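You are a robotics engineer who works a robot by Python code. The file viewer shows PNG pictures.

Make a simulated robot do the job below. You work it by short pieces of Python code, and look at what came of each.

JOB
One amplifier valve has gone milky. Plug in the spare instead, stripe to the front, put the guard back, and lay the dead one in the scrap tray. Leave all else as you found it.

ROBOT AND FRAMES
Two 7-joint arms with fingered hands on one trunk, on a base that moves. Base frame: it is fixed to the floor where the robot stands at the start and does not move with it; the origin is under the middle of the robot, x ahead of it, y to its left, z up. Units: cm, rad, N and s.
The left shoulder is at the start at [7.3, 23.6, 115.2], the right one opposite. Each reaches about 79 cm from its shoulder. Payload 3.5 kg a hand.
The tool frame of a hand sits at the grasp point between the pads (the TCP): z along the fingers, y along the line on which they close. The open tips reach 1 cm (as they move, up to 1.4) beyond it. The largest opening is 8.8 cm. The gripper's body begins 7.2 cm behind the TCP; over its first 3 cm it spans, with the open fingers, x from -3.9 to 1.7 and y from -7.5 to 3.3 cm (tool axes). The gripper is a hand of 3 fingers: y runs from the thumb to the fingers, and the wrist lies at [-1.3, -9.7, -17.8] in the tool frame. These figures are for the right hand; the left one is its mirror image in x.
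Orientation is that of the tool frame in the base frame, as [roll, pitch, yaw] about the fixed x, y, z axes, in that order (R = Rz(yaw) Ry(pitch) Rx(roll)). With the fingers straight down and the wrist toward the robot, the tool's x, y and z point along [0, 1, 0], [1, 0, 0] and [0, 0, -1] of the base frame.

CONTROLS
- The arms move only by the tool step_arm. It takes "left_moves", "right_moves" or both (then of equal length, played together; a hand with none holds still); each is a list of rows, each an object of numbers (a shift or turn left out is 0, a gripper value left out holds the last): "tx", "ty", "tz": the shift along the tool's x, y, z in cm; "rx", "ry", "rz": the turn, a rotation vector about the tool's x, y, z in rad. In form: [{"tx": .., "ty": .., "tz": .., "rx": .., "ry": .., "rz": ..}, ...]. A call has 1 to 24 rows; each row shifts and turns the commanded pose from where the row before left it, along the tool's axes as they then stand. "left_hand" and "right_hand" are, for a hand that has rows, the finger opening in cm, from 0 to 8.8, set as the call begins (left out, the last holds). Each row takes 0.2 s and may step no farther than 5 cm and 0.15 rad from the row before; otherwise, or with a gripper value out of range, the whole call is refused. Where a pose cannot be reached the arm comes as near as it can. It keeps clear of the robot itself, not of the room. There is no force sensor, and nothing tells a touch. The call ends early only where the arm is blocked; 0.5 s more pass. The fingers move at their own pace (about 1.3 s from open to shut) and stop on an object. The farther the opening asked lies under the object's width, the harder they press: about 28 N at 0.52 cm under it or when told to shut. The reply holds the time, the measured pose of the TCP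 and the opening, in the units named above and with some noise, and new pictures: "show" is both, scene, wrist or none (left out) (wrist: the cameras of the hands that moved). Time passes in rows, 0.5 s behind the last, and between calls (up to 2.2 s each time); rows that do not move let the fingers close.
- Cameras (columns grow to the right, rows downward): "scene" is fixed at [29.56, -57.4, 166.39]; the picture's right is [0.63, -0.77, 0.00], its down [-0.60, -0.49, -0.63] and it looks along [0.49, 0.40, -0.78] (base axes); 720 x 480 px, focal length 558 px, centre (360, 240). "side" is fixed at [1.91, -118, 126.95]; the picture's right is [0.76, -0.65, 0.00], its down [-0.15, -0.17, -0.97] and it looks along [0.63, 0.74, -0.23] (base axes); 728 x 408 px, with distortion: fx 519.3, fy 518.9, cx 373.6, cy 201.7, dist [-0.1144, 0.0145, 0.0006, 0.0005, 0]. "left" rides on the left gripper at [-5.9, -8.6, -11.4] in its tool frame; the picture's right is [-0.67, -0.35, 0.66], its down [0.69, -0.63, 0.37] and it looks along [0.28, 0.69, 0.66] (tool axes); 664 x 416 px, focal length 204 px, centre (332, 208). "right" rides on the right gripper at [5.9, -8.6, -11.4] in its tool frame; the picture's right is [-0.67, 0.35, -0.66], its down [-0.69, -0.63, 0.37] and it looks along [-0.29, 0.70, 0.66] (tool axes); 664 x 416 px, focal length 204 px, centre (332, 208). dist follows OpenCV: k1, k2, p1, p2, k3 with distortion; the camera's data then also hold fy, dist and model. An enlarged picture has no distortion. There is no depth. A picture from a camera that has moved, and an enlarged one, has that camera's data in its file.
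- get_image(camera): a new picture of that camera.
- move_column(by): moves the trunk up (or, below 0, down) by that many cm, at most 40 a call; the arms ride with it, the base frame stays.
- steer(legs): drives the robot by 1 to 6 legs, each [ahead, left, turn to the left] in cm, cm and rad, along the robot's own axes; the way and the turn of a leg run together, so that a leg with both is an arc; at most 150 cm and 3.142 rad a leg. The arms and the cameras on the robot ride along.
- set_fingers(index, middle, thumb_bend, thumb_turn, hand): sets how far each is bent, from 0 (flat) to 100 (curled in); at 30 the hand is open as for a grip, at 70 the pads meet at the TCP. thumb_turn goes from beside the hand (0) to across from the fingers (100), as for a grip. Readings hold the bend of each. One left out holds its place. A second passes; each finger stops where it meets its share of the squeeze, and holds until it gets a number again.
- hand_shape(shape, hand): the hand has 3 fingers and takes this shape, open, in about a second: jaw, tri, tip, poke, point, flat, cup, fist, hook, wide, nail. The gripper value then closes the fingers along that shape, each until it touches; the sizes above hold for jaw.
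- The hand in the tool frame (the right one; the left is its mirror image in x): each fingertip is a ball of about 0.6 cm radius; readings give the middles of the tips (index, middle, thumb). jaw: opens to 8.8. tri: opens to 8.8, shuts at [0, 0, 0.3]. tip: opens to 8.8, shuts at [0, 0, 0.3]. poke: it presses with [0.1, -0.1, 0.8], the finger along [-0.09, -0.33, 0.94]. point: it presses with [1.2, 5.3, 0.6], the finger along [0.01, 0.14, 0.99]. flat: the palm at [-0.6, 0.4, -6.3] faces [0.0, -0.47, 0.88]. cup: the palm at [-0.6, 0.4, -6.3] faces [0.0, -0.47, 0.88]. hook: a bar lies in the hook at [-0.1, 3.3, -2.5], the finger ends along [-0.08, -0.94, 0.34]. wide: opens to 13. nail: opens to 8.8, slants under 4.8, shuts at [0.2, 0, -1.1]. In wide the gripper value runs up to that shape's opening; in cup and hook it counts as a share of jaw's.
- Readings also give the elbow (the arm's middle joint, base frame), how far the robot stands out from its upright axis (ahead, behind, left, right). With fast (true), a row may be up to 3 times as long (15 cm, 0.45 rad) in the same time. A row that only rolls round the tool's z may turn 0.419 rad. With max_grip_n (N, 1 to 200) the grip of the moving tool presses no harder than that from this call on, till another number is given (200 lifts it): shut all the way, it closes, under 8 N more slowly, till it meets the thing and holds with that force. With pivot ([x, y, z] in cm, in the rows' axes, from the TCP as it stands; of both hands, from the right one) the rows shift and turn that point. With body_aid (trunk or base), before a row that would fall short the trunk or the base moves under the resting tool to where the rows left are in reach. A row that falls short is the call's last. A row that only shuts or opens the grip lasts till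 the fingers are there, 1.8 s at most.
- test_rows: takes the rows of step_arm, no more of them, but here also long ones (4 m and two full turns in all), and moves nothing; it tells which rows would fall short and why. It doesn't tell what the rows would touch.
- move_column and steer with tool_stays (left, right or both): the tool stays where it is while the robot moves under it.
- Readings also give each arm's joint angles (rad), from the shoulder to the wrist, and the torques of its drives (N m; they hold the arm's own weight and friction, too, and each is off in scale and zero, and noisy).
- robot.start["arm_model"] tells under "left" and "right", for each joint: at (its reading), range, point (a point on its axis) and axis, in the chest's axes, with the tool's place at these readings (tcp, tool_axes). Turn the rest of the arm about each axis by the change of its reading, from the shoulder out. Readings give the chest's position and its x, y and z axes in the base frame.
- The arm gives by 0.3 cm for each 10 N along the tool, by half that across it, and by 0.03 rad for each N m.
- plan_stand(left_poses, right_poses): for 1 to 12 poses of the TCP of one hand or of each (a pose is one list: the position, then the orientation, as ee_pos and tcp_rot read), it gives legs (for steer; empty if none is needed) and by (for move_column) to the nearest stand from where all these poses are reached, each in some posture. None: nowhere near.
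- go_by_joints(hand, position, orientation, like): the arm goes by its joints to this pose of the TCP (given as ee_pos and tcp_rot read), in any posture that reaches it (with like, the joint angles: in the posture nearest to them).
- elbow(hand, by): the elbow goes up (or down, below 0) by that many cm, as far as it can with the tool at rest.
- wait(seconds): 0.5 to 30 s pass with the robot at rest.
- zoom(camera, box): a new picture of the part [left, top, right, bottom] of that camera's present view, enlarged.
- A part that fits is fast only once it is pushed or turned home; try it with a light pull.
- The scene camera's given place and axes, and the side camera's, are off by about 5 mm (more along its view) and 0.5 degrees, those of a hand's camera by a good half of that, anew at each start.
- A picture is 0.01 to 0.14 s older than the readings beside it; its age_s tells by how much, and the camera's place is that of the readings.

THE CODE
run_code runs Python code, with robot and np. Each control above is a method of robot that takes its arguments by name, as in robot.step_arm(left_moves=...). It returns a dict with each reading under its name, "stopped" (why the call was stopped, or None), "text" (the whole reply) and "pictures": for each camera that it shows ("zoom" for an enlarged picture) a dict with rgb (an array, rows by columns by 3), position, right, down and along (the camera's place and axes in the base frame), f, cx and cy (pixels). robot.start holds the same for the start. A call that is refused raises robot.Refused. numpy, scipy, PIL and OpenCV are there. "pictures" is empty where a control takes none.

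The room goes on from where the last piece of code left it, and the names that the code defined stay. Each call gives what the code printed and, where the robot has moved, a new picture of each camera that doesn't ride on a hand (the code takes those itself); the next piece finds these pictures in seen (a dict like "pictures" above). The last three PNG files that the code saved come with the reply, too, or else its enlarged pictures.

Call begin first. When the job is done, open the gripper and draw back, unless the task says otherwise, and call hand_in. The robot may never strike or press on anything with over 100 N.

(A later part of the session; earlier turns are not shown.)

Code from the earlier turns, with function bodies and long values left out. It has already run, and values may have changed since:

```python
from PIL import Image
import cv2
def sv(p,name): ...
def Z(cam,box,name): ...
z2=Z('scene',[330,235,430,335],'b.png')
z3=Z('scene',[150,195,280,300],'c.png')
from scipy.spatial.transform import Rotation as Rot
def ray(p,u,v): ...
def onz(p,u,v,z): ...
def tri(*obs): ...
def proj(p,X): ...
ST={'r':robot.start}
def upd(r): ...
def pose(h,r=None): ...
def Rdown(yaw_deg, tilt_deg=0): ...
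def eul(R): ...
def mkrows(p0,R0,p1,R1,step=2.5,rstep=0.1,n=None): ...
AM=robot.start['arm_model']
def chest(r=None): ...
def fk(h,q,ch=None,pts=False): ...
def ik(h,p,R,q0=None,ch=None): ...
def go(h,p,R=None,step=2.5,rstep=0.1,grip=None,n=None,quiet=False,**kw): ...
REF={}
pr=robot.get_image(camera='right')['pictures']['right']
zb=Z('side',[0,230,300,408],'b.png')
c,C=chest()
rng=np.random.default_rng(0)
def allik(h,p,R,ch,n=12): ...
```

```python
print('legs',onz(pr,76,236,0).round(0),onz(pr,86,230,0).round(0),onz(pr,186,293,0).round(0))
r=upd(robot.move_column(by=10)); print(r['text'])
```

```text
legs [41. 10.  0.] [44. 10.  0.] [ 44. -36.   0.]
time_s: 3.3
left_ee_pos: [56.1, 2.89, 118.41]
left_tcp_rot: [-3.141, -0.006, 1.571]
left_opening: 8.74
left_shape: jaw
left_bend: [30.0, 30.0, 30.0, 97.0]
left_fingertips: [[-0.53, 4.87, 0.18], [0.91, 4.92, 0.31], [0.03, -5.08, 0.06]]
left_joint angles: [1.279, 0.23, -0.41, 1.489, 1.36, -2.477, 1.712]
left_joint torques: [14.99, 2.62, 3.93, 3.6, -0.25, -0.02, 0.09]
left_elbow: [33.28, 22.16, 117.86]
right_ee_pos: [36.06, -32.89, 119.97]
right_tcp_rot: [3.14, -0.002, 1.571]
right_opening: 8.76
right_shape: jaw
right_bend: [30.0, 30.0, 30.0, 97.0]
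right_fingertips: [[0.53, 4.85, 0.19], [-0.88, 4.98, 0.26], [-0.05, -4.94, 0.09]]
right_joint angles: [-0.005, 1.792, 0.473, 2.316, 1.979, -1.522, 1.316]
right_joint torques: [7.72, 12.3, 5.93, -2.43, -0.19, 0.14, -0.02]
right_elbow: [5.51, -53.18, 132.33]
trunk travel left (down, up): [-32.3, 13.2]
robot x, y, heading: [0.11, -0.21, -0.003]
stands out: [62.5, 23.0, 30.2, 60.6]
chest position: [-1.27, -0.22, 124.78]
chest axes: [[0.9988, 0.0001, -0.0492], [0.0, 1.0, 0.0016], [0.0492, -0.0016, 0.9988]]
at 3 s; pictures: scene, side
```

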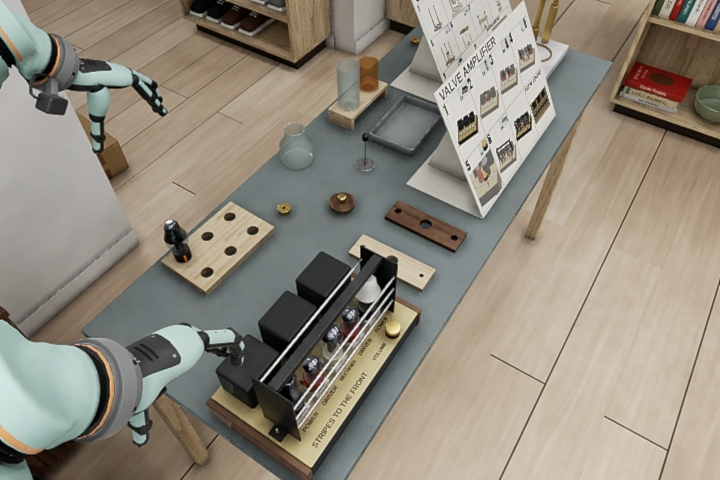

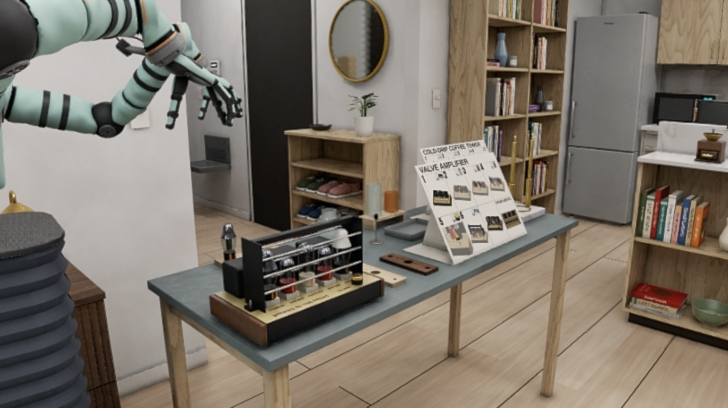

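```python
c,C=chest()
for dx,dy,th in [(14,-12,-0.3)]:
  Rz=Rot.from_rotvec([0,0,th]).as_matrix()
  ch=(Rz@c+[dx,dy,0],Rz@C);print(dx,dy,th)
  for n,p,yw in [('guard',[60.3,-27.2,95],-84),('guardup',[60.3,-27.2,111],-84),('parkup',[58,-7,111],-84),('park',[58,-7,89],-84),('sock',[70,-26.5,88],-84),('sock',[70,-26.5,88],-50),('sockup',[70,-26.5,104],-84),('sockup',[70,-26.5,104],-50),('spare',[59.5,11.7,83],-84),('spare',[59.5,11.7,83],-110),('spareup',[59.5,11.7,104],-84),('spareup',[59.5,11.7,104],-110),('hole',[67,12,83],-84)]:
    q,e=ik('left',np.array(p),Rdown(yw),q0=[1,.3,0,1.2,1.8,-2.1,0],ch=ch);print(' ',n,yw,round(e,2),q.round(2),fk('left',q,ch,True)[2][3].round(0))
# spare stripe direction
p=REF['spare_sc'];q=REF['spare_sd']
print('top',tri((p,271,108),(q,351,82)))
print('stripe bottom',tri((p,370,342),(q,370,296)),'stripe top',tri((p,357,306),(q,368,261)))
print('base top centre',tri((p,335,268),(q,362,245)))
p=REF['valve_sc'];sv(p,'a.png')
```

```text
14 -12 -0.3
  guard -84 0.0 [ 0.69  0.07 -0.33  1.51  1.23 -1.8   0.05] [ 43.   3. 102.]
  guardup -84 0.0 [ 1.01  0.18 -0.29  1.62  1.63 -2.16  0.52] [ 50.   1. 110.]
  parkup -84 0.0 [ 0.69  0.76 -0.13  2.09  2.11 -2.12  0.53] [ 48.  21. 110.]
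  park -84 0.0 [ 0.23  0.26 -0.02  1.87  1.48 -1.99 -0.19] [34. 14. 97.]
  sock -84 0.0 [ 0.92  0.1  -0.28  0.84  1.24 -1.38 -0.48] [ 47.   1. 107.]
  sock -50 0.0 [ 0.76  0.08 -0.36  1.14  0.76 -1.29  0.3 ] [ 44.   2. 104.]
  sockup -84 0.0 [ 1.05  0.15 -0.18  1.15  1.41 -1.86 -0.03] [ 50.   1. 111.]
  sockup -50 0.0 [ 0.95  0.11 -0.25  1.39  1.01 -1.83  0.6 ] [ 48.   1. 108.]
  spare -84 0.0 [ 0.11  0.35  0.41  1.61  1.68 -2.13 -0.65] [31. 19. 97.]
  spare -110 0.0 [ 0.22  0.44  0.3   1.44  1.95 -2.42 -0.79] [35. 20. 99.]
  spareup -84 0.0 [ 0.21  0.83  0.34  1.95  2.31 -2.27  0.04] [ 37.  30. 106.]
  spareup -110 0.0 [ 0.32  0.97  0.14  1.78  2.61 -2.39 -0.25] [ 40.  31. 110.]
  hole -84 0.0 [ 0.33  0.47  0.34  1.26  1.64 -1.99 -0.79] [ 39.  20. 100.]
top (array([59.36, 11.51, 88.9 ]), [0.28, 0.28])
stripe bottom (array([58.81,  9.86, 78.94]), [0.31, 0.31]) stripe top (array([58.93, 10.05, 80.59]), [0.3, 0.3])
base top centre (array([59.38, 11.59, 80.89]), [0.29, 0.29])
at 3 s; pictures: a.png
```

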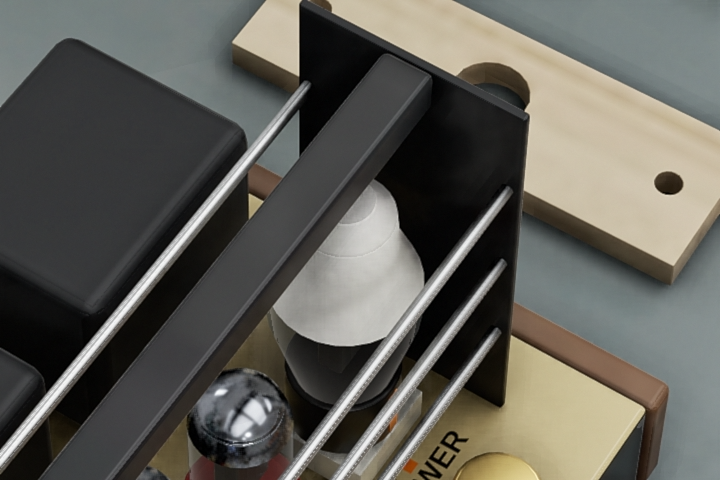

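```python
r=upd(robot.steer(legs=[[0,-12,0],[0,0,-0.3],[13.4,4.1,0]])); print(r['text'])
```

```text
time_s: 7.1
left_ee_pos: [68.49, -25.66, 118.46]
left_tcp_rot: [-3.14, -0.002, 1.275]
left_opening: 8.74
left_shape: jaw
left_bend: [30.0, 30.0, 30.0, 97.0]
left_fingertips: [[-0.53, 4.87, 0.18], [0.91, 4.92, 0.31], [0.03, -5.08, 0.06]]
left_joint angles: [1.281, 0.23, -0.407, 1.492, 1.368, -2.487, 1.717]
left_joint torques: [15.22, 2.44, 3.49, 3.62, -0.25, 0.04, 0.0]
left_elbow: [52.7, -0.61, 117.83]
right_ee_pos: [38.9, -54.08, 119.87]
right_tcp_rot: [-3.14, -0.002, 1.274]
right_opening: 8.76
right_shape: jaw
right_bend: [30.0, 30.0, 30.0, 97.0]
right_fingertips: [[0.53, 4.85, 0.19], [-0.88, 4.98, 0.26], [-0.05, -4.94, 0.09]]
right_joint angles: [-0.005, 1.787, 0.48, 2.318, 1.986, -1.532, 1.319]
right_joint torques: [6.31, 12.11, 6.05, -2.17, -0.16, 0.22, -0.01]
right_elbow: [3.28, -64.6, 132.36]
trunk travel left (down, up): [-32.4, 13.1]
robot x, y, heading: [13.91, -12.24, -0.298]
stands out: [62.5, 25.7, 30.3, 60.5]
chest position: [12.83, -11.79, 124.81]
chest axes: [[0.9548, -0.2928, -0.0504], [0.2932, 0.956, 0.0009], [0.0479, -0.0157, 0.9987]]
at 7 s; pictures: scene, side
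```

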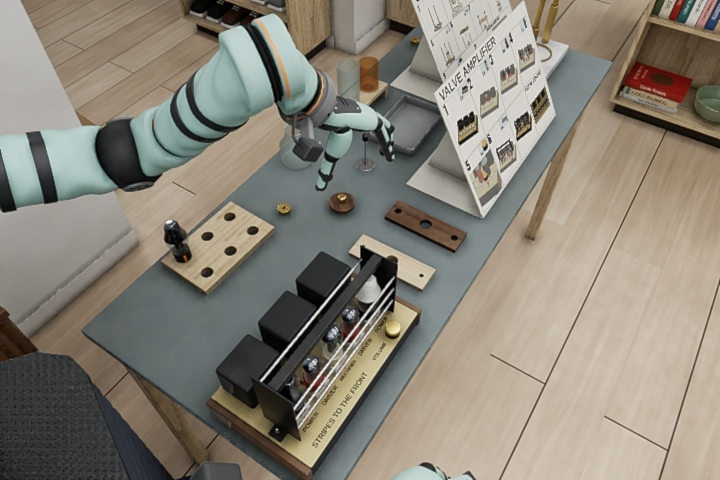

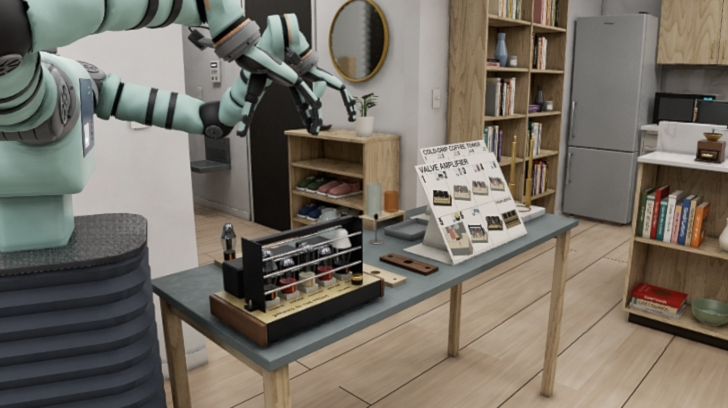

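```python
def W(h='left',name=None):
    p=robot.get_image(camera=h)['pictures'][h]
    if name: sv(p,name)
    return p
def ZX(cam,X,half,name=None,pic=None):
    # zoom about a 3D point
    p=pic or (REF[cam] if cam in('scene','side') else W(cam))
    u,v=proj(p,X);H,Wd=p['rgb'].shape[:2];hw=half;hh=half*H/Wd
    u=min(max(u,hw),Wd-hw);v=min(max(v,hh),H-hh)
    r=robot.zoom(camera=cam,box=[float(u-hw),float(v-hh),float(u+hw),float(v+hh)]);z=r['pictures']['zoom']
    if name: sv(z,name)
    return z
print('bar ends',onz(REF['valve_sc'],407,65,96.0).round(2),onz(REF['foot_sc'],252,80,96.0).round(2))
r=go('left',[60.3,-27.2,112],Rdown(-83.6))
r=go('left',[60.3,-27.2,103],Rdown(-83.6))
w1=W('left','a.png')
```

```text
bar ends [ 72.85 -25.67  96.  ] [ 46.42 -28.45  96.  ]
left at [ 60.3  -27.05 112.35] err [0.   0.15 0.35] rot err [-0.  -0.3 -0.1] open 8.74 q [1.042, 0.225, -0.326, 1.642, 1.682, -2.147, 0.564]
left at [ 60.15 -27.14 102.78] err [-0.15  0.06 -0.22] rot err [-0.1  0.2 -0. ] open 8.76 q [0.864, 0.236, -0.433, 1.625, 1.473, -1.869, 0.328]
at 12 s; pictures: scene, side, a.png
```

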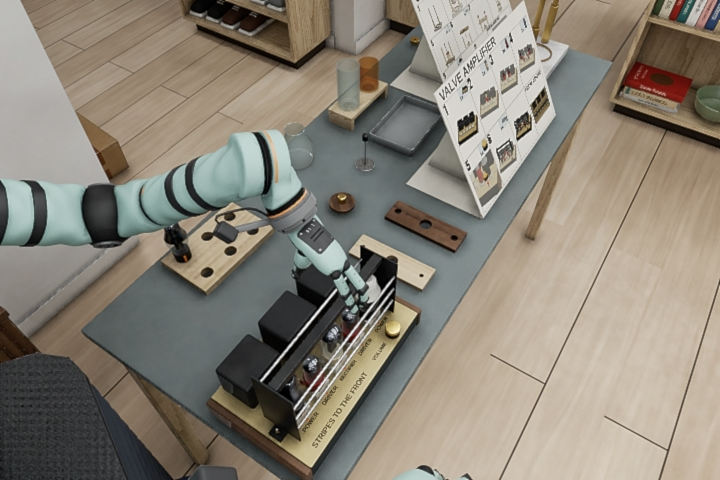

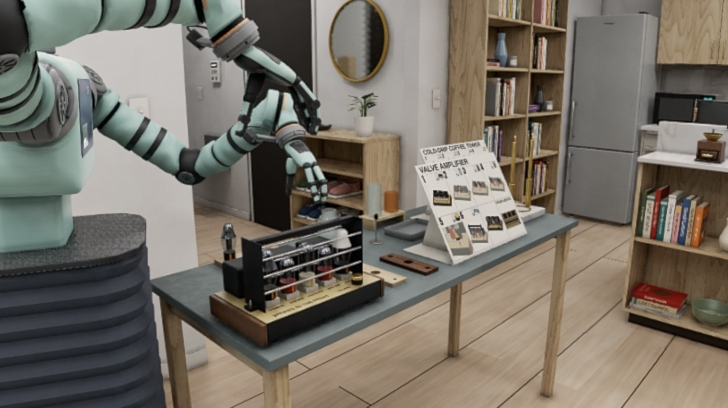

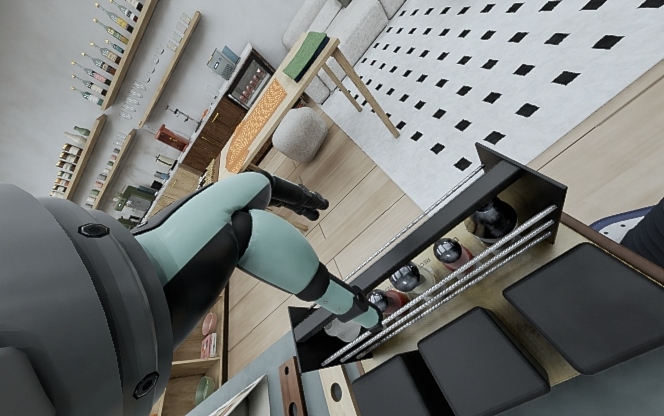

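```python
def tips(h,r=None):
    r=r or ST['r'];p,R=pose(h,r);return [p+R@np.array(t) for t in r[h+'_fingertips']]
def mark(p,pts,name,col=(255,0,0),rad=None):
    im=np.ascontiguousarray(p['rgb']).astype(np.uint8).copy()
    for X in pts:
        u,v=proj(p,X)
        rr=3 if rad is None else int(rad*p['f']/((np.array(X)-p['position'])@p['along']))
        cv2.circle(im,(int(round(u)),int(round(v))),rr,col,1)
    Image.fromarray(im).save(name)
r=upd(robot.wait(seconds=0.5)); T=tips('left');print(pose('left')[0],np.round(T,2))
a=ZX('scene',[60.3,-27.2,101],60);mark(a,T,'a.png',rad=0.6)
b=ZX('side',[60.3,-27.2,101],60);mark(b,T,'b.png',rad=0.6)
w2=robot.zoom(camera='left',box=[440,120,600,260])['pictures']['zoom'];sv(w2,'c.png')
print(onz(w1,475,143,96).round(2),onz(w1,567,188,96).round(2),onz(w1,289,307,96).round(2))
print(onz(REF['foot_sc'],374,168,96).round(2),onz(REF['foot_sc'],124,8,96).round(2),onz(REF['valve_sc'],527,116,96).round(2),onz(REF['valve_sc'],303,1,96).round(2))
```

```text
[ 60.13 -27.15 102.81] [[ 60.14 -32.05 102.64]
 [ 61.58 -31.94 102.51]
 [ 59.6  -22.1  102.74]]
[ 47.29 -31.88  96.  ] [ 46.51 -24.78  96.  ] [ 74.2  -29.07  96.  ]
[ 46.66 -31.96  96.  ] [ 45.81 -24.99  96.  ] [ 73.52 -29.13  96.  ] [ 72.78 -22.18  96.  ]
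at 12 s; pictures: scene, side, a.png, b.png, c.png
```

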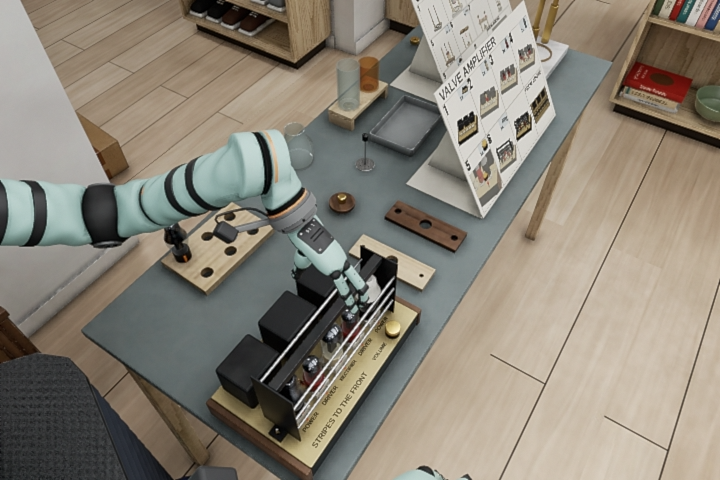

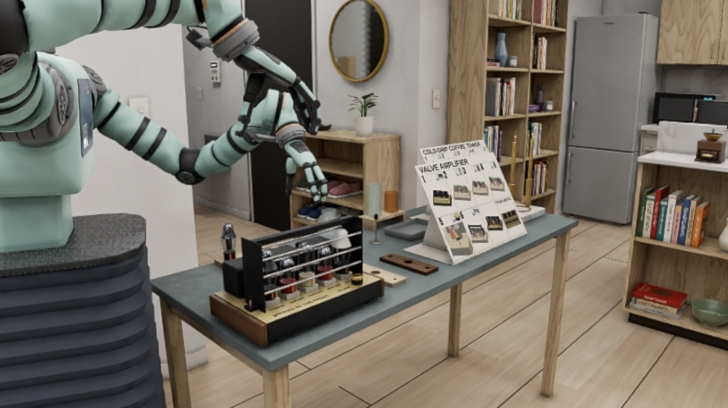

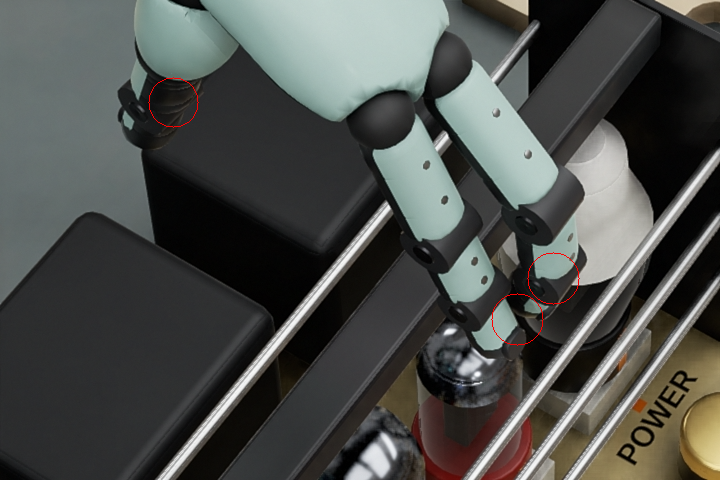

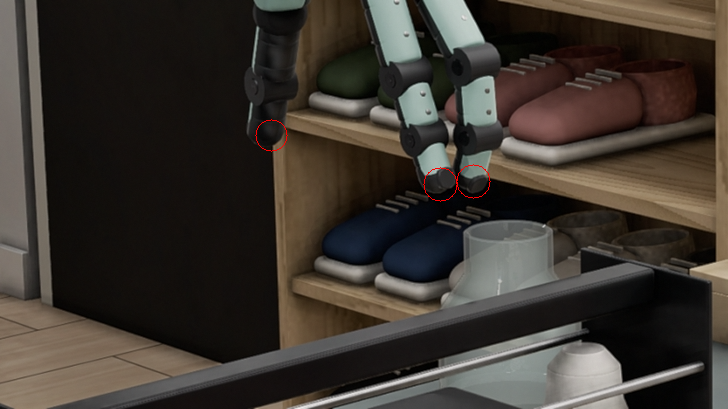

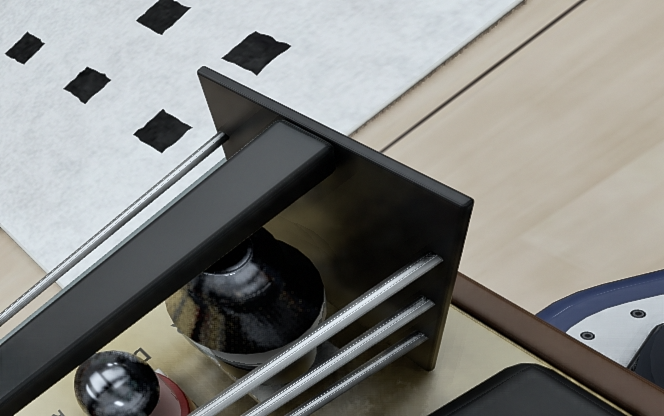

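```python
SC_OFF=np.array([0.65,0.1,0.0])
def fix(p):
    if np.allclose(p['position'],[29.56,-57.4,166.39],atol=0.02):
        p=dict(p);p['position']=np.array(p['position'])+SC_OFF
    return p
for k in REF: REF[k]=fix(REF[k])
_Z=Z
def Z(cam,box,name): return fix(_Z(cam,box,name))
_ZX=ZX
def ZX(*a,**k): return fix(_ZX(*a,**k))
TH=np.radians(6.0);EX=np.array([np.cos(TH),np.sin(TH),0]);EY=np.array([-np.sin(TH),np.cos(TH),0]);EZ=np.array([0,0,1.])
GC=np.array([60.35,-26.95,0])
def onplane(p,u,v,X0,n):
    o,d=ray(p,u,v);return o+d*((np.array(X0)-o)@n)/(d@n)
def loc(X): X=np.array(X)-GC;return np.array([X@EX,X@EY,X[2]]).round(2)
for uv in [(652,268),(652,305),(500,311),(500,346)]:
    print(loc(onplane(b,*uv,GC-0.8*EY,EY)))
print('plate top',loc(tri((w2,200,69),(REF['foot_sc'],374,168))[0]),tri((w2,200,69),(REF['foot_sc'],374,168)),tri((w2,472,201),(REF['foot_sc'],124,8)))
print('bar corners',loc(onz(w2,281,120,96)),loc(onz(w2,335,147,96)))
r=go('left',[60.35,-26.95,99],Rdown(-84),grip=4.5,step=1)
r=upd(robot.wait(seconds=0.5));print(r['left_fingertips'],r['left_opening'])
```

```text
[13.36 -0.8  96.2 ]
[13.34 -0.8  94.73]
[ 5.57 -0.8  96.06]
[ 5.53 -0.8  94.73]
plate top [-13.51  -3.51  96.02] (array([ 47.28, -31.85,  96.02]), [0.02, 0.02]) (array([ 46.46, -24.84,  95.93]), [0.02, 0.02])
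bar corners [-13.29  -0.64  96.  ] [-13.3    0.82  96.  ]
left at [ 60.34 -27.03  99.14] err [-0.01 -0.08  0.14] rot err [ 0.2 -0.1  0.3] open 4.13 q [0.799, 0.223, -0.45, 1.59, 1.391, -1.787, 0.229]
[[-0.5, 2.78, 0.35], [0.96, 2.91, 0.27], [0.02, -2.94, 0.13]] 4.44
at 14 s; pictures: scene, side
```

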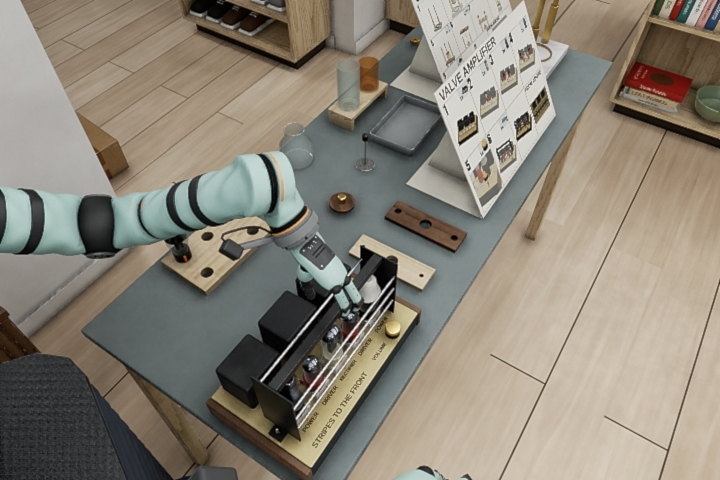

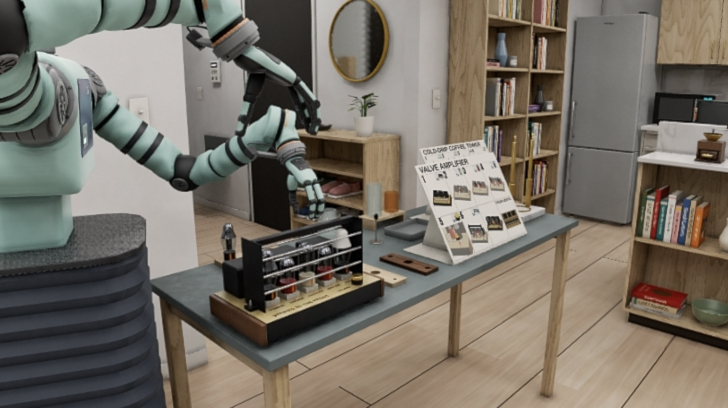

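```python
GP=np.array([60.35,-26.95,95.45]);GR=Rdown(-84)
r=go('left',GP,GR,step=0.8)
r=upd(robot.wait(seconds=0.5));print(pose('left')[0])
r=go('left',GP,GR,step=0.8)
r=upd(robot.wait(seconds=0.5));print(pose('left')[0])
a=ZX('scene',GP,60,'a.png');b=ZX('side',GP,60,'b.png');w=ZX('left',GP,100,'c.png')
```

```text
left at [ 60.14 -26.9   95.32] err [-0.21  0.05 -0.13] rot err [ 0.1  0.4 -0.2] open 4.47 q [0.759, 0.241, -0.506, 1.538, 1.346, -1.651, 0.127]
[ 60.15 -26.87  95.32]
left at [ 60.5  -26.88  95.54] err [0.15 0.07 0.09] rot err [-0.2  0.2 -0.2] open 4.47 q [0.763, 0.239, -0.503, 1.531, 1.342, -1.642, 0.117]
[ 60.49 -26.89  95.55]
at 17 s; pictures: scene, side, a.png, b.png, c.png
```

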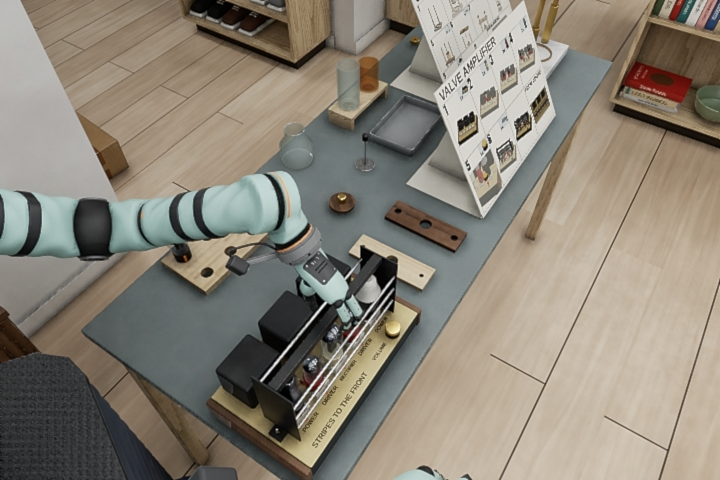

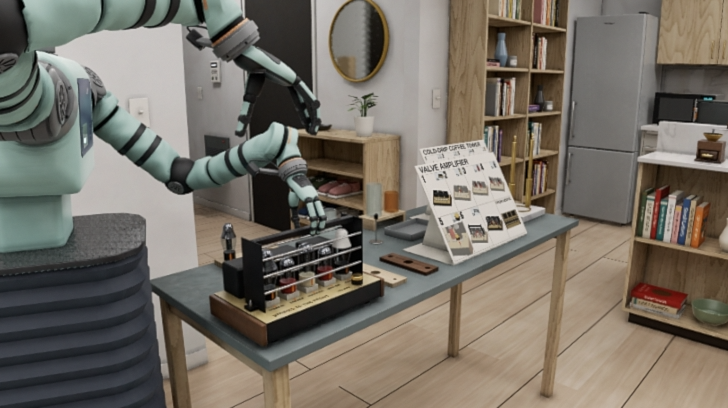

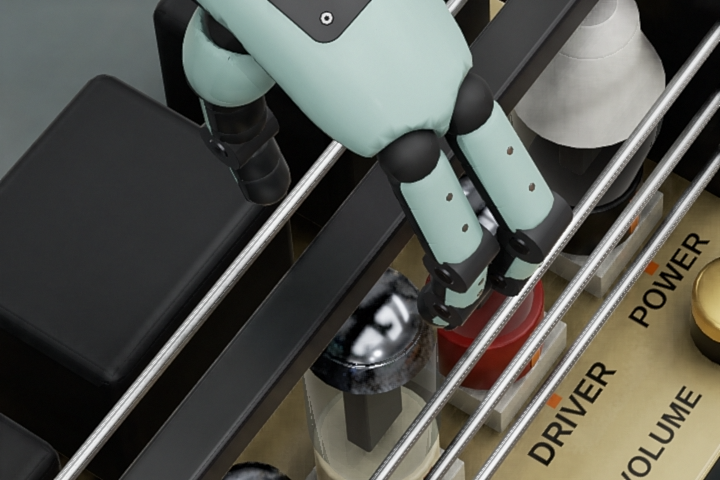

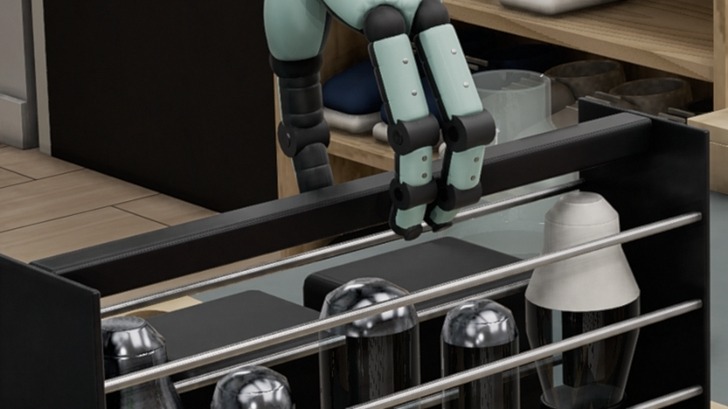

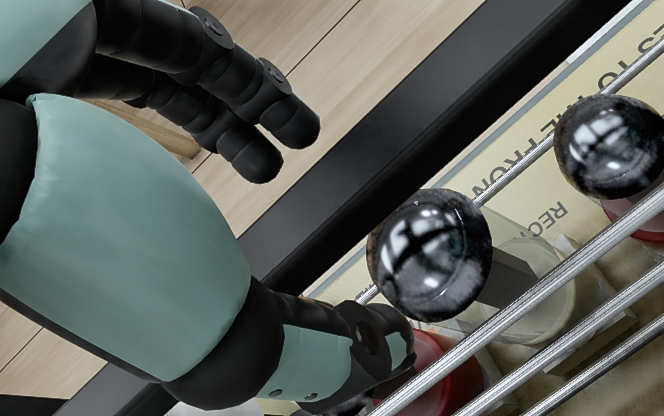

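```python
CMD={}
def sync(h): CMD[h]=pose(h)
sync('left');sync('right')
def mv(h,p=None,R=None,d=None,step=2.5,rstep=0.1,grip=None,n=None,quiet=False,settle=0,**kw):
    p0,R0=CMD[h]
    if R is None: R=R0
    if p is None: p=p0+(np.array(d,float) if d is not None else 0)
    p=np.array(p,float)
    rows=mkrows(p0,R0,p,R,step,rstep,n)+[dict(tx=0.)]*settle
    ok=True
    for i in range(0,len(rows),24):
        a={h+'_moves':rows[i:i+24]}
        if grip is not None: a[h+'_hand']=grip
        r=upd(robot.step_arm(**a,**kw))
        if r['stopped']: print('STOPPED',r['stopped']);ok=False;break
    CMD[h]=(p,R) if ok else pose(h)
    p1,R1=pose(h)
    if not quiet: print(h,'at',p1,'err',(p1-p).round(2),'rot err',np.degrees(Rot.from_matrix(R1@R.T).as_rotvec()).round(1),'open',r[h+'_opening'],'tq',r[h+'_joint torques'])
    return r
r=mv('left',[60.3,-26.95,95.45],GR)
r=mv('left',grip=0,max_grip_n=7,settle=3);print(r['left_fingertips'],r['left_bend'])
r=mv('left',grip=0,max_grip_n=26,settle=3);print(r['left_fingertips'],r['left_bend'])
a=ZX('scene',GP,60,'a.png');b=ZX('side',GP,60,'b.png');w=ZX('left',GP,100,'c.png')
```

```text
left at [ 60.38 -26.97  95.33] err [ 0.08 -0.02 -0.12] rot err [ 0.2 -0.3 -0.3] open 4.47 tq [11.96, 0.37, 3.59, 4.84, 0.11, 0.36, -0.08]
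left at [ 60.39 -26.95  95.33] err [ 0.09  0.   -0.12] rot err [ 0.1 -0.3  0.2] open 1.18 tq [12.27, 1.66, 3.5, 4.22, -0.13, 0.07, 0.06]
[[-0.57, 1.19, 0.31], [0.88, 1.29, 0.36], [0.04, -1.14, 0.17]] [64.0, 64.0, 65.0, 100.0]
left at [ 60.5  -27.07  95.37] err [ 0.2  -0.12 -0.08] rot err [ 0.1 -0.3  0.4] open 0.91 tq [11.89, 0.42, 2.75, 5.36, 0.33, 0.42, 0.05]
[[-0.63, 1.14, 0.35], [0.7, 1.24, 0.35], [-0.03, -1.08, 0.2]] [65.0, 64.0, 65.0, 100.0]
at 21 s; pictures: scene, side, a.png, b.png, c.png
```

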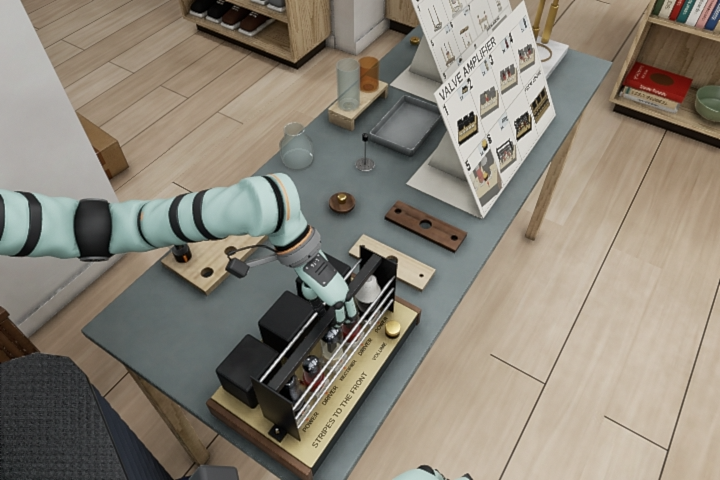

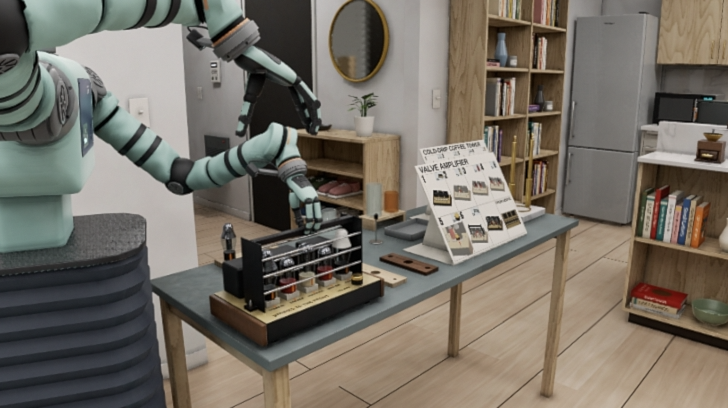

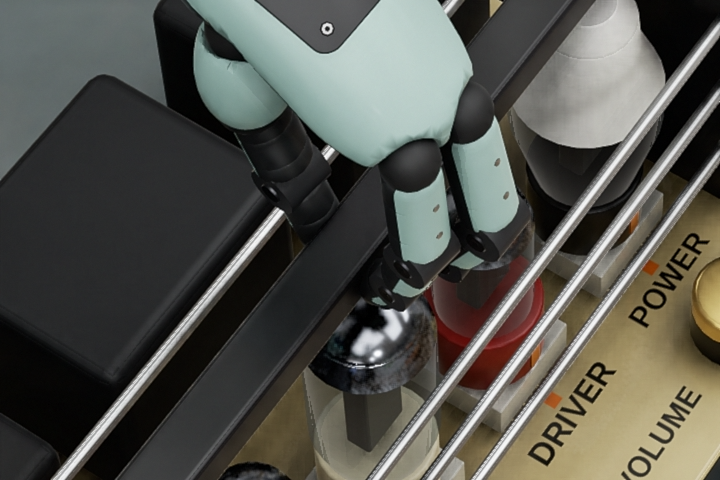

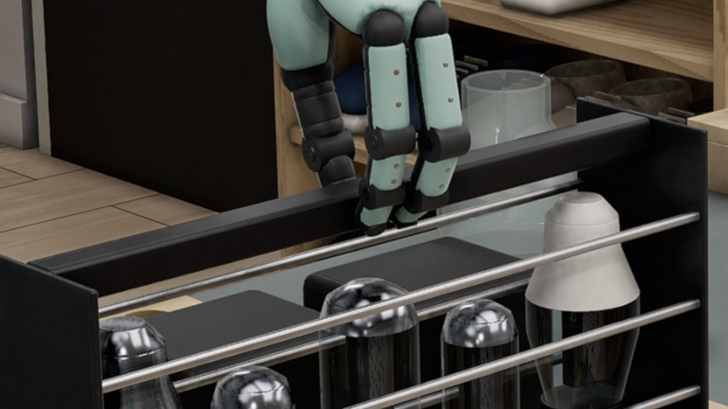

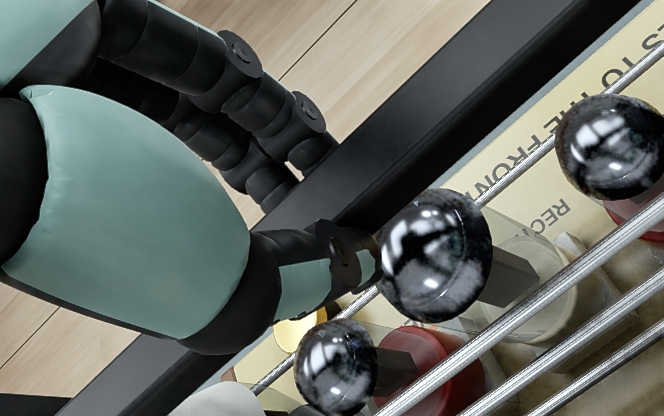

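```python
G_GRIP=pose('left'); G_w0=W('left')
G_w0z=robot.zoom(camera='left',box=[500,130,664,330])['pictures']['zoom']
r=mv('left',d=[0,0,1.0],step=0.3,settle=1);print(r['left_fingertips'])
a=Z('scene',[230,375,350,455],'a.png');b=Z('side',[200,210,400,350],'b.png');w=ZX('left',GP+[0,0,1],100,'c.png')
```

```text
left at [ 60.42 -26.99  96.39] err [ 0.12 -0.04 -0.06] rot err [ 0.2 -0.3  0.5] open 0.85 tq [14.86, 1.18, 4.41, 6.09, 0.3, 0.72, 0.06]
[[-0.63, 1.14, 0.35], [0.7, 1.24, 0.35], [-0.03, -1.08, 0.2]]
at 22 s; pictures: scene, side, a.png, b.png, c.png
```

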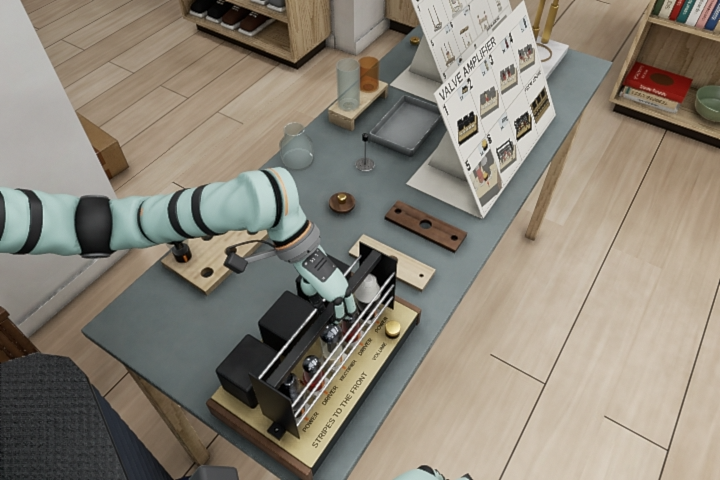

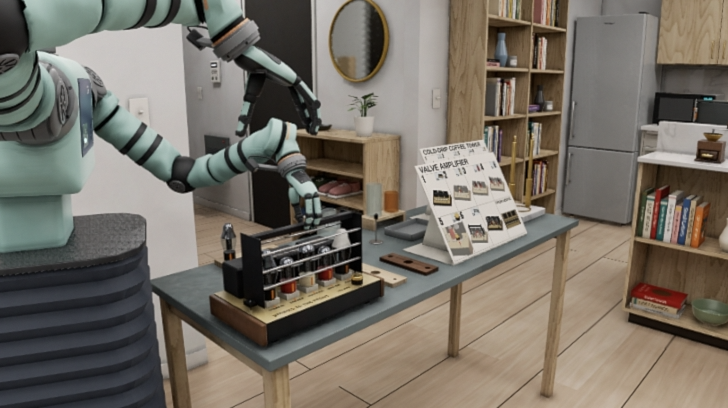

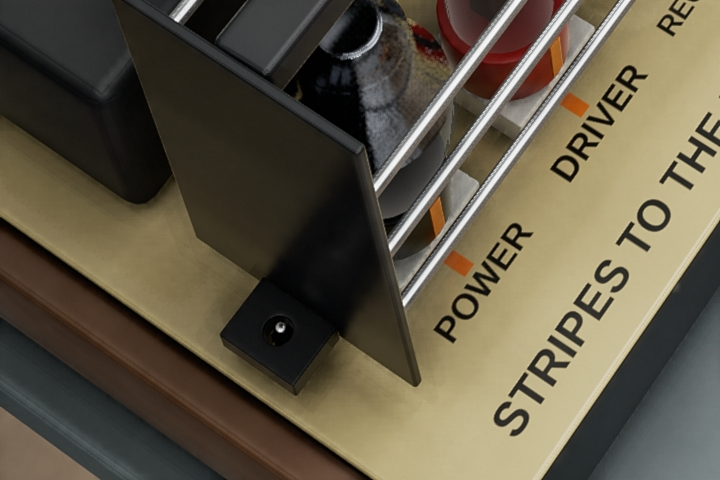

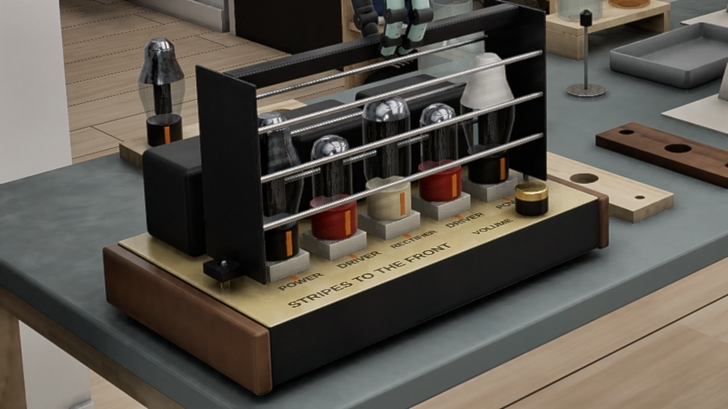

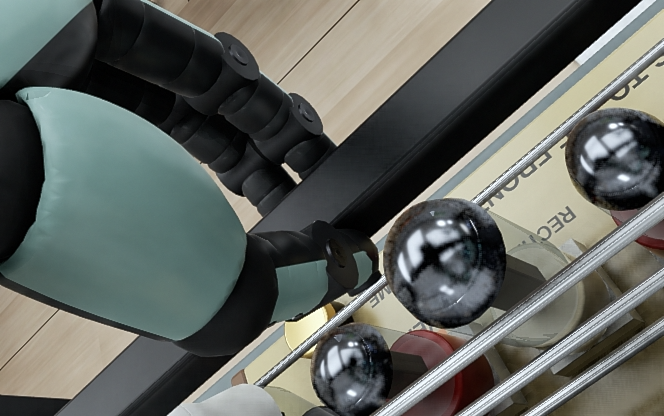

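```python
r=mv('left',d=[0,0,2.0],step=0.4,settle=1);print(r['left_fingertips'])
a=Z('scene',[230,375,350,455],'a.png');b=Z('side',[200,200,400,340],'b.png');w=W('left','c.png')
G_up3=(a,b,w,pose('left'))
```

```text
left at [ 60.3  -27.01  98.42] err [ 0.   -0.06 -0.03] rot err [ 0.2 -0.3  0.3] open 0.84 tq [15.44, 1.4, 4.78, 6.17, 0.3, 0.69, 0.04]
[[-0.63, 1.14, 0.35], [0.7, 1.24, 0.35], [-0.03, -1.08, 0.2]]
at 24 s; pictures: scene, side, a.png, b.png, c.png
```

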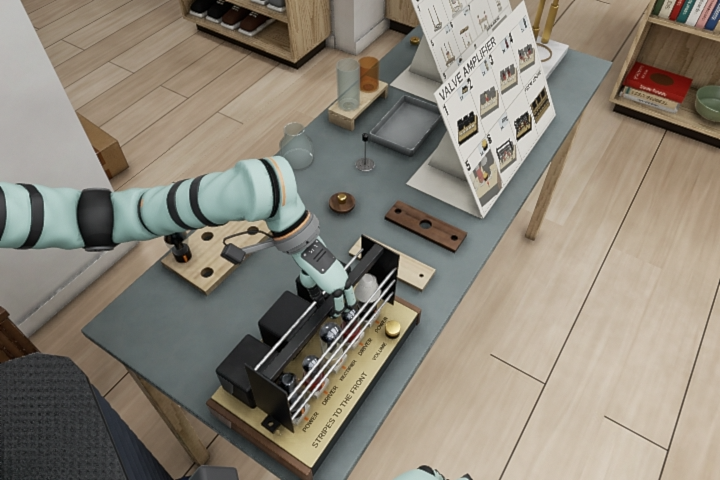

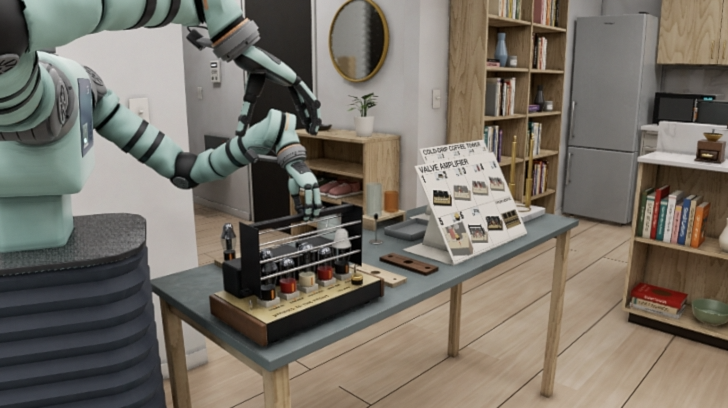

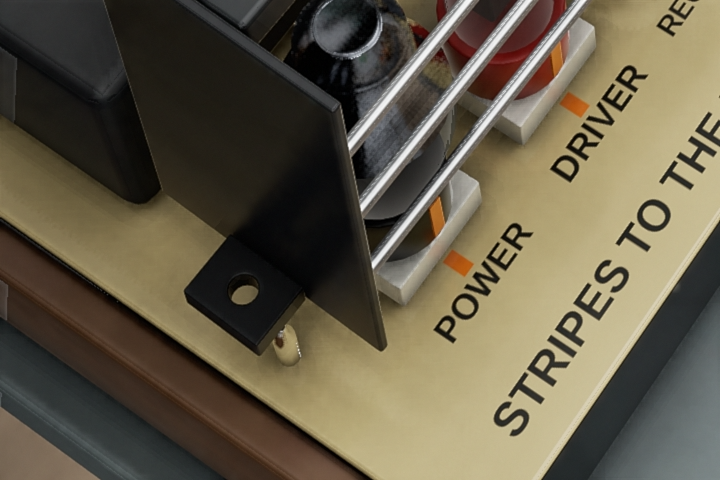

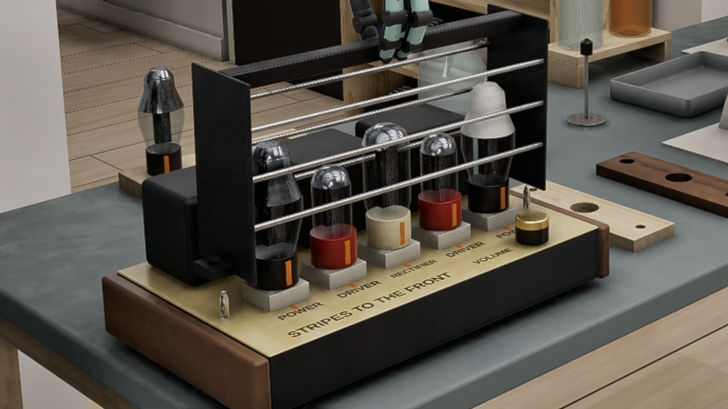

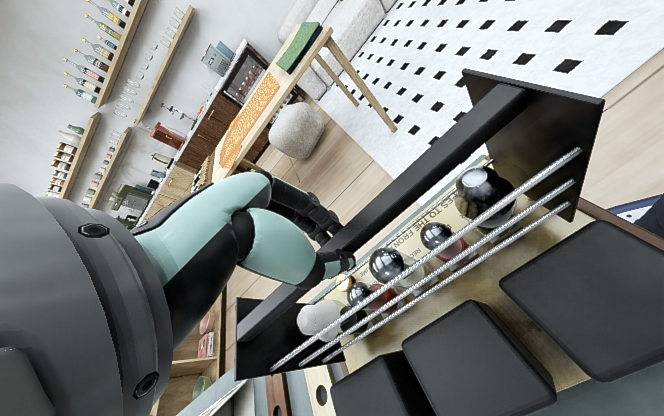

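```python
print('near front bottom now',loc(tri((a,383,349),(b,254,287))[0]),'ref',loc(tri((REF['foot_sc'],423,399),(REF['foot_sd'],365,345))[0]))
print('near front top now',loc(tri((a,336,106),(b,248,86))[0]),'ref',loc(tri((REF['foot_sc'],374,168),(REF['amp_sd'],258,98))[0]))
print('pin near tip',loc(tri((REF['foot_sc'],280,326),(REF['foot_sd'],277,272))[0]))
print('far front top',loc(onplane(b,548,22,GC+13.5*EX,EX)),'ref',loc(onplane(REF['amp_sd'],547,27,GC+13.5*EX,EX)))
r=mv('left',d=[0,0,5.0],step=0.7,settle=1)
b=Z('side',[200,170,400,310],'b.png');w=W('left','c.png')
```

```text
near front bottom now [-13.97  -2.65  84.61] ref [-13.73  -3.45  81.8 ]
near front top now [-13.82  -2.97  99.08] ref [-13.66  -3.57  96.31]
pin near tip [-14.7    0.12  83.69]
far front top [13.5  -3.92 98.74] ref [13.5  -3.82 95.94]
left at [ 60.29 -26.99 103.42] err [-0.01 -0.04 -0.03] rot err [ 0.2 -0.3  0.3] open 0.85 tq [14.67, 1.75, 5.33, 4.79, 0.19, 0.69, 0.1]
at 25 s; pictures: scene, side, b.png, c.png
```

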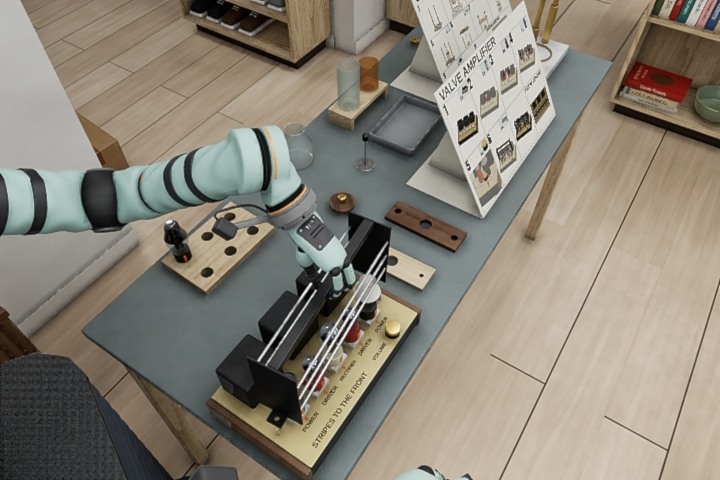

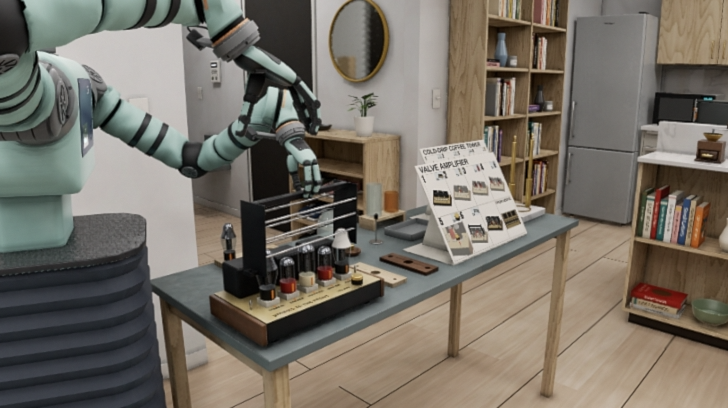

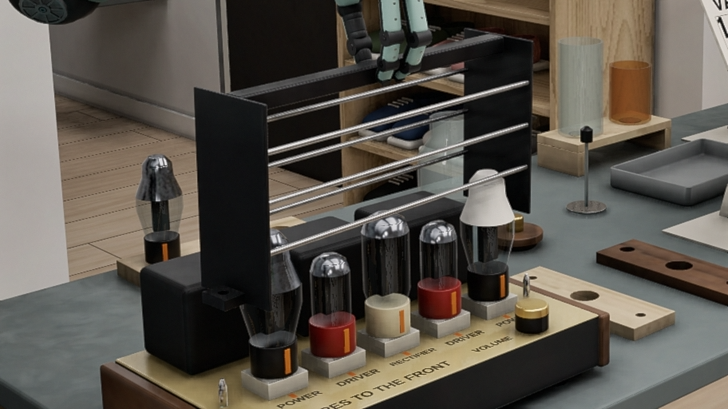

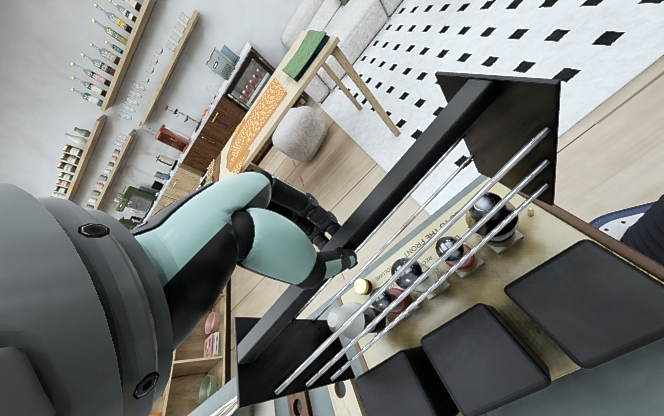

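```python
r=mv('left',d=[0,0,7.0],step=1.0,settle=1)
S=REF['scene'];A=REF['amp_sc']
print('amp back near',loc(onz(A,142,330,82.3)),'amp back far',loc(onz(REF['valve_sc'],248,165,82.3)))
print('transformer top back',loc(tri((A,159,271),(REF['amp_sd'],144,151))[0]))
print('rack corners',[loc(onz(fix(z3),*uv,78.6)) for uv in [(113,304),(320,440),(631,146),(433,30)]])
print('rack corner tri',tri((REF['spare_sc'],216,337),(REF['spare_sd'],271,294)), 'bottom',onplane(REF['spare_sd'],272,322,[55.5,13.6,0],[1,0,0]))
print('beige board',[loc(onz(fix(z2),*uv,77)) for uv in [(210,80),(279,0),(563,260)]])
print('table near',loc(onz(S,83,330,76)),loc(onz(REF['side'],268,362,76)))
print('amp foot', loc(tri((A,345,457),(REF['amp_sd'],270,326))[0]))
```

```text
left at [ 60.17 -27.09 110.24] err [-0.13 -0.14 -0.21] rot err [ 0.2 -0.3  0.3] open 0.83 tq [16.25, 3.11, 5.95, 3.81, 0.15, 0.75, 0.11]
amp back near [-16.9   12.45  82.3 ] amp back far [16.28  7.3  82.3 ]
transformer top back [-13.89  11.63  88.8 ]
rack corners [array([ 0.17, 41.51, 78.6 ]), array([-0.13, 29.25, 78.6 ]), array([19.32, 28.51, 78.6 ]), array([19.81, 40.75, 78.6 ])]
rack corner tri (array([56.33, 14.61, 78.35]), [0.01, 0.01]) bottom [55.5        12.69482493 77.67584115]
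beige board [array([23.41, 12.78, 77.  ]), array([28.67, 12.73, 77.  ]), array([23.61, -4.14, 77.  ])]
table near [-17.94  43.98  76.  ] [-18.83 -10.87  76.  ]
amp foot [-15.94  -7.16  81.73]
at 27 s; pictures: scene, side
```

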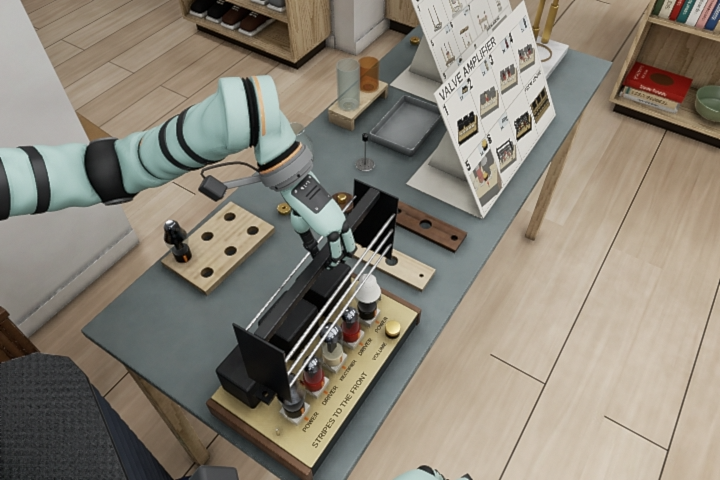

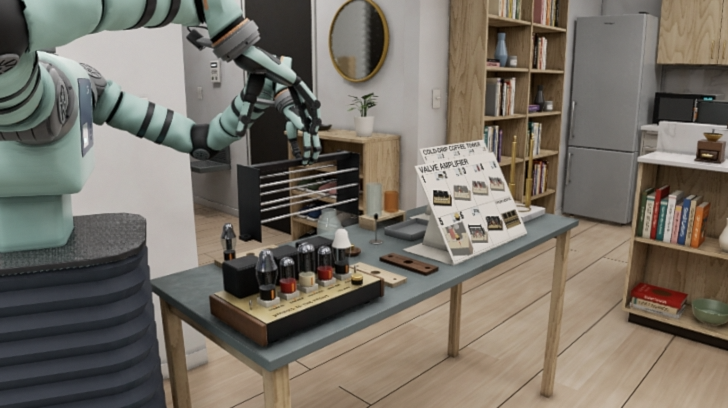

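```python
def glob(x,y,z): return GC+x*EX+y*EY+z*EZ
PK=glob(1,20,110.45)
r=mv('left',PK,step=1.5,settle=1)
a=Z('scene',[60,290,180,370],'a.png');b=Z('side',[130,245,251,313],'b.png');w=W('left','c.png')
```

```text
left at [ 59.15  -6.96 110.43] err [-0.1  -0.   -0.02] rot err [ 0.2 -0.2  0.2] open 0.71 tq [11.47, 5.67, 5.75, 3.17, 0.29, 0.7, -0.04]
at 31 s; pictures: scene, side, a.png, b.png, c.png
```

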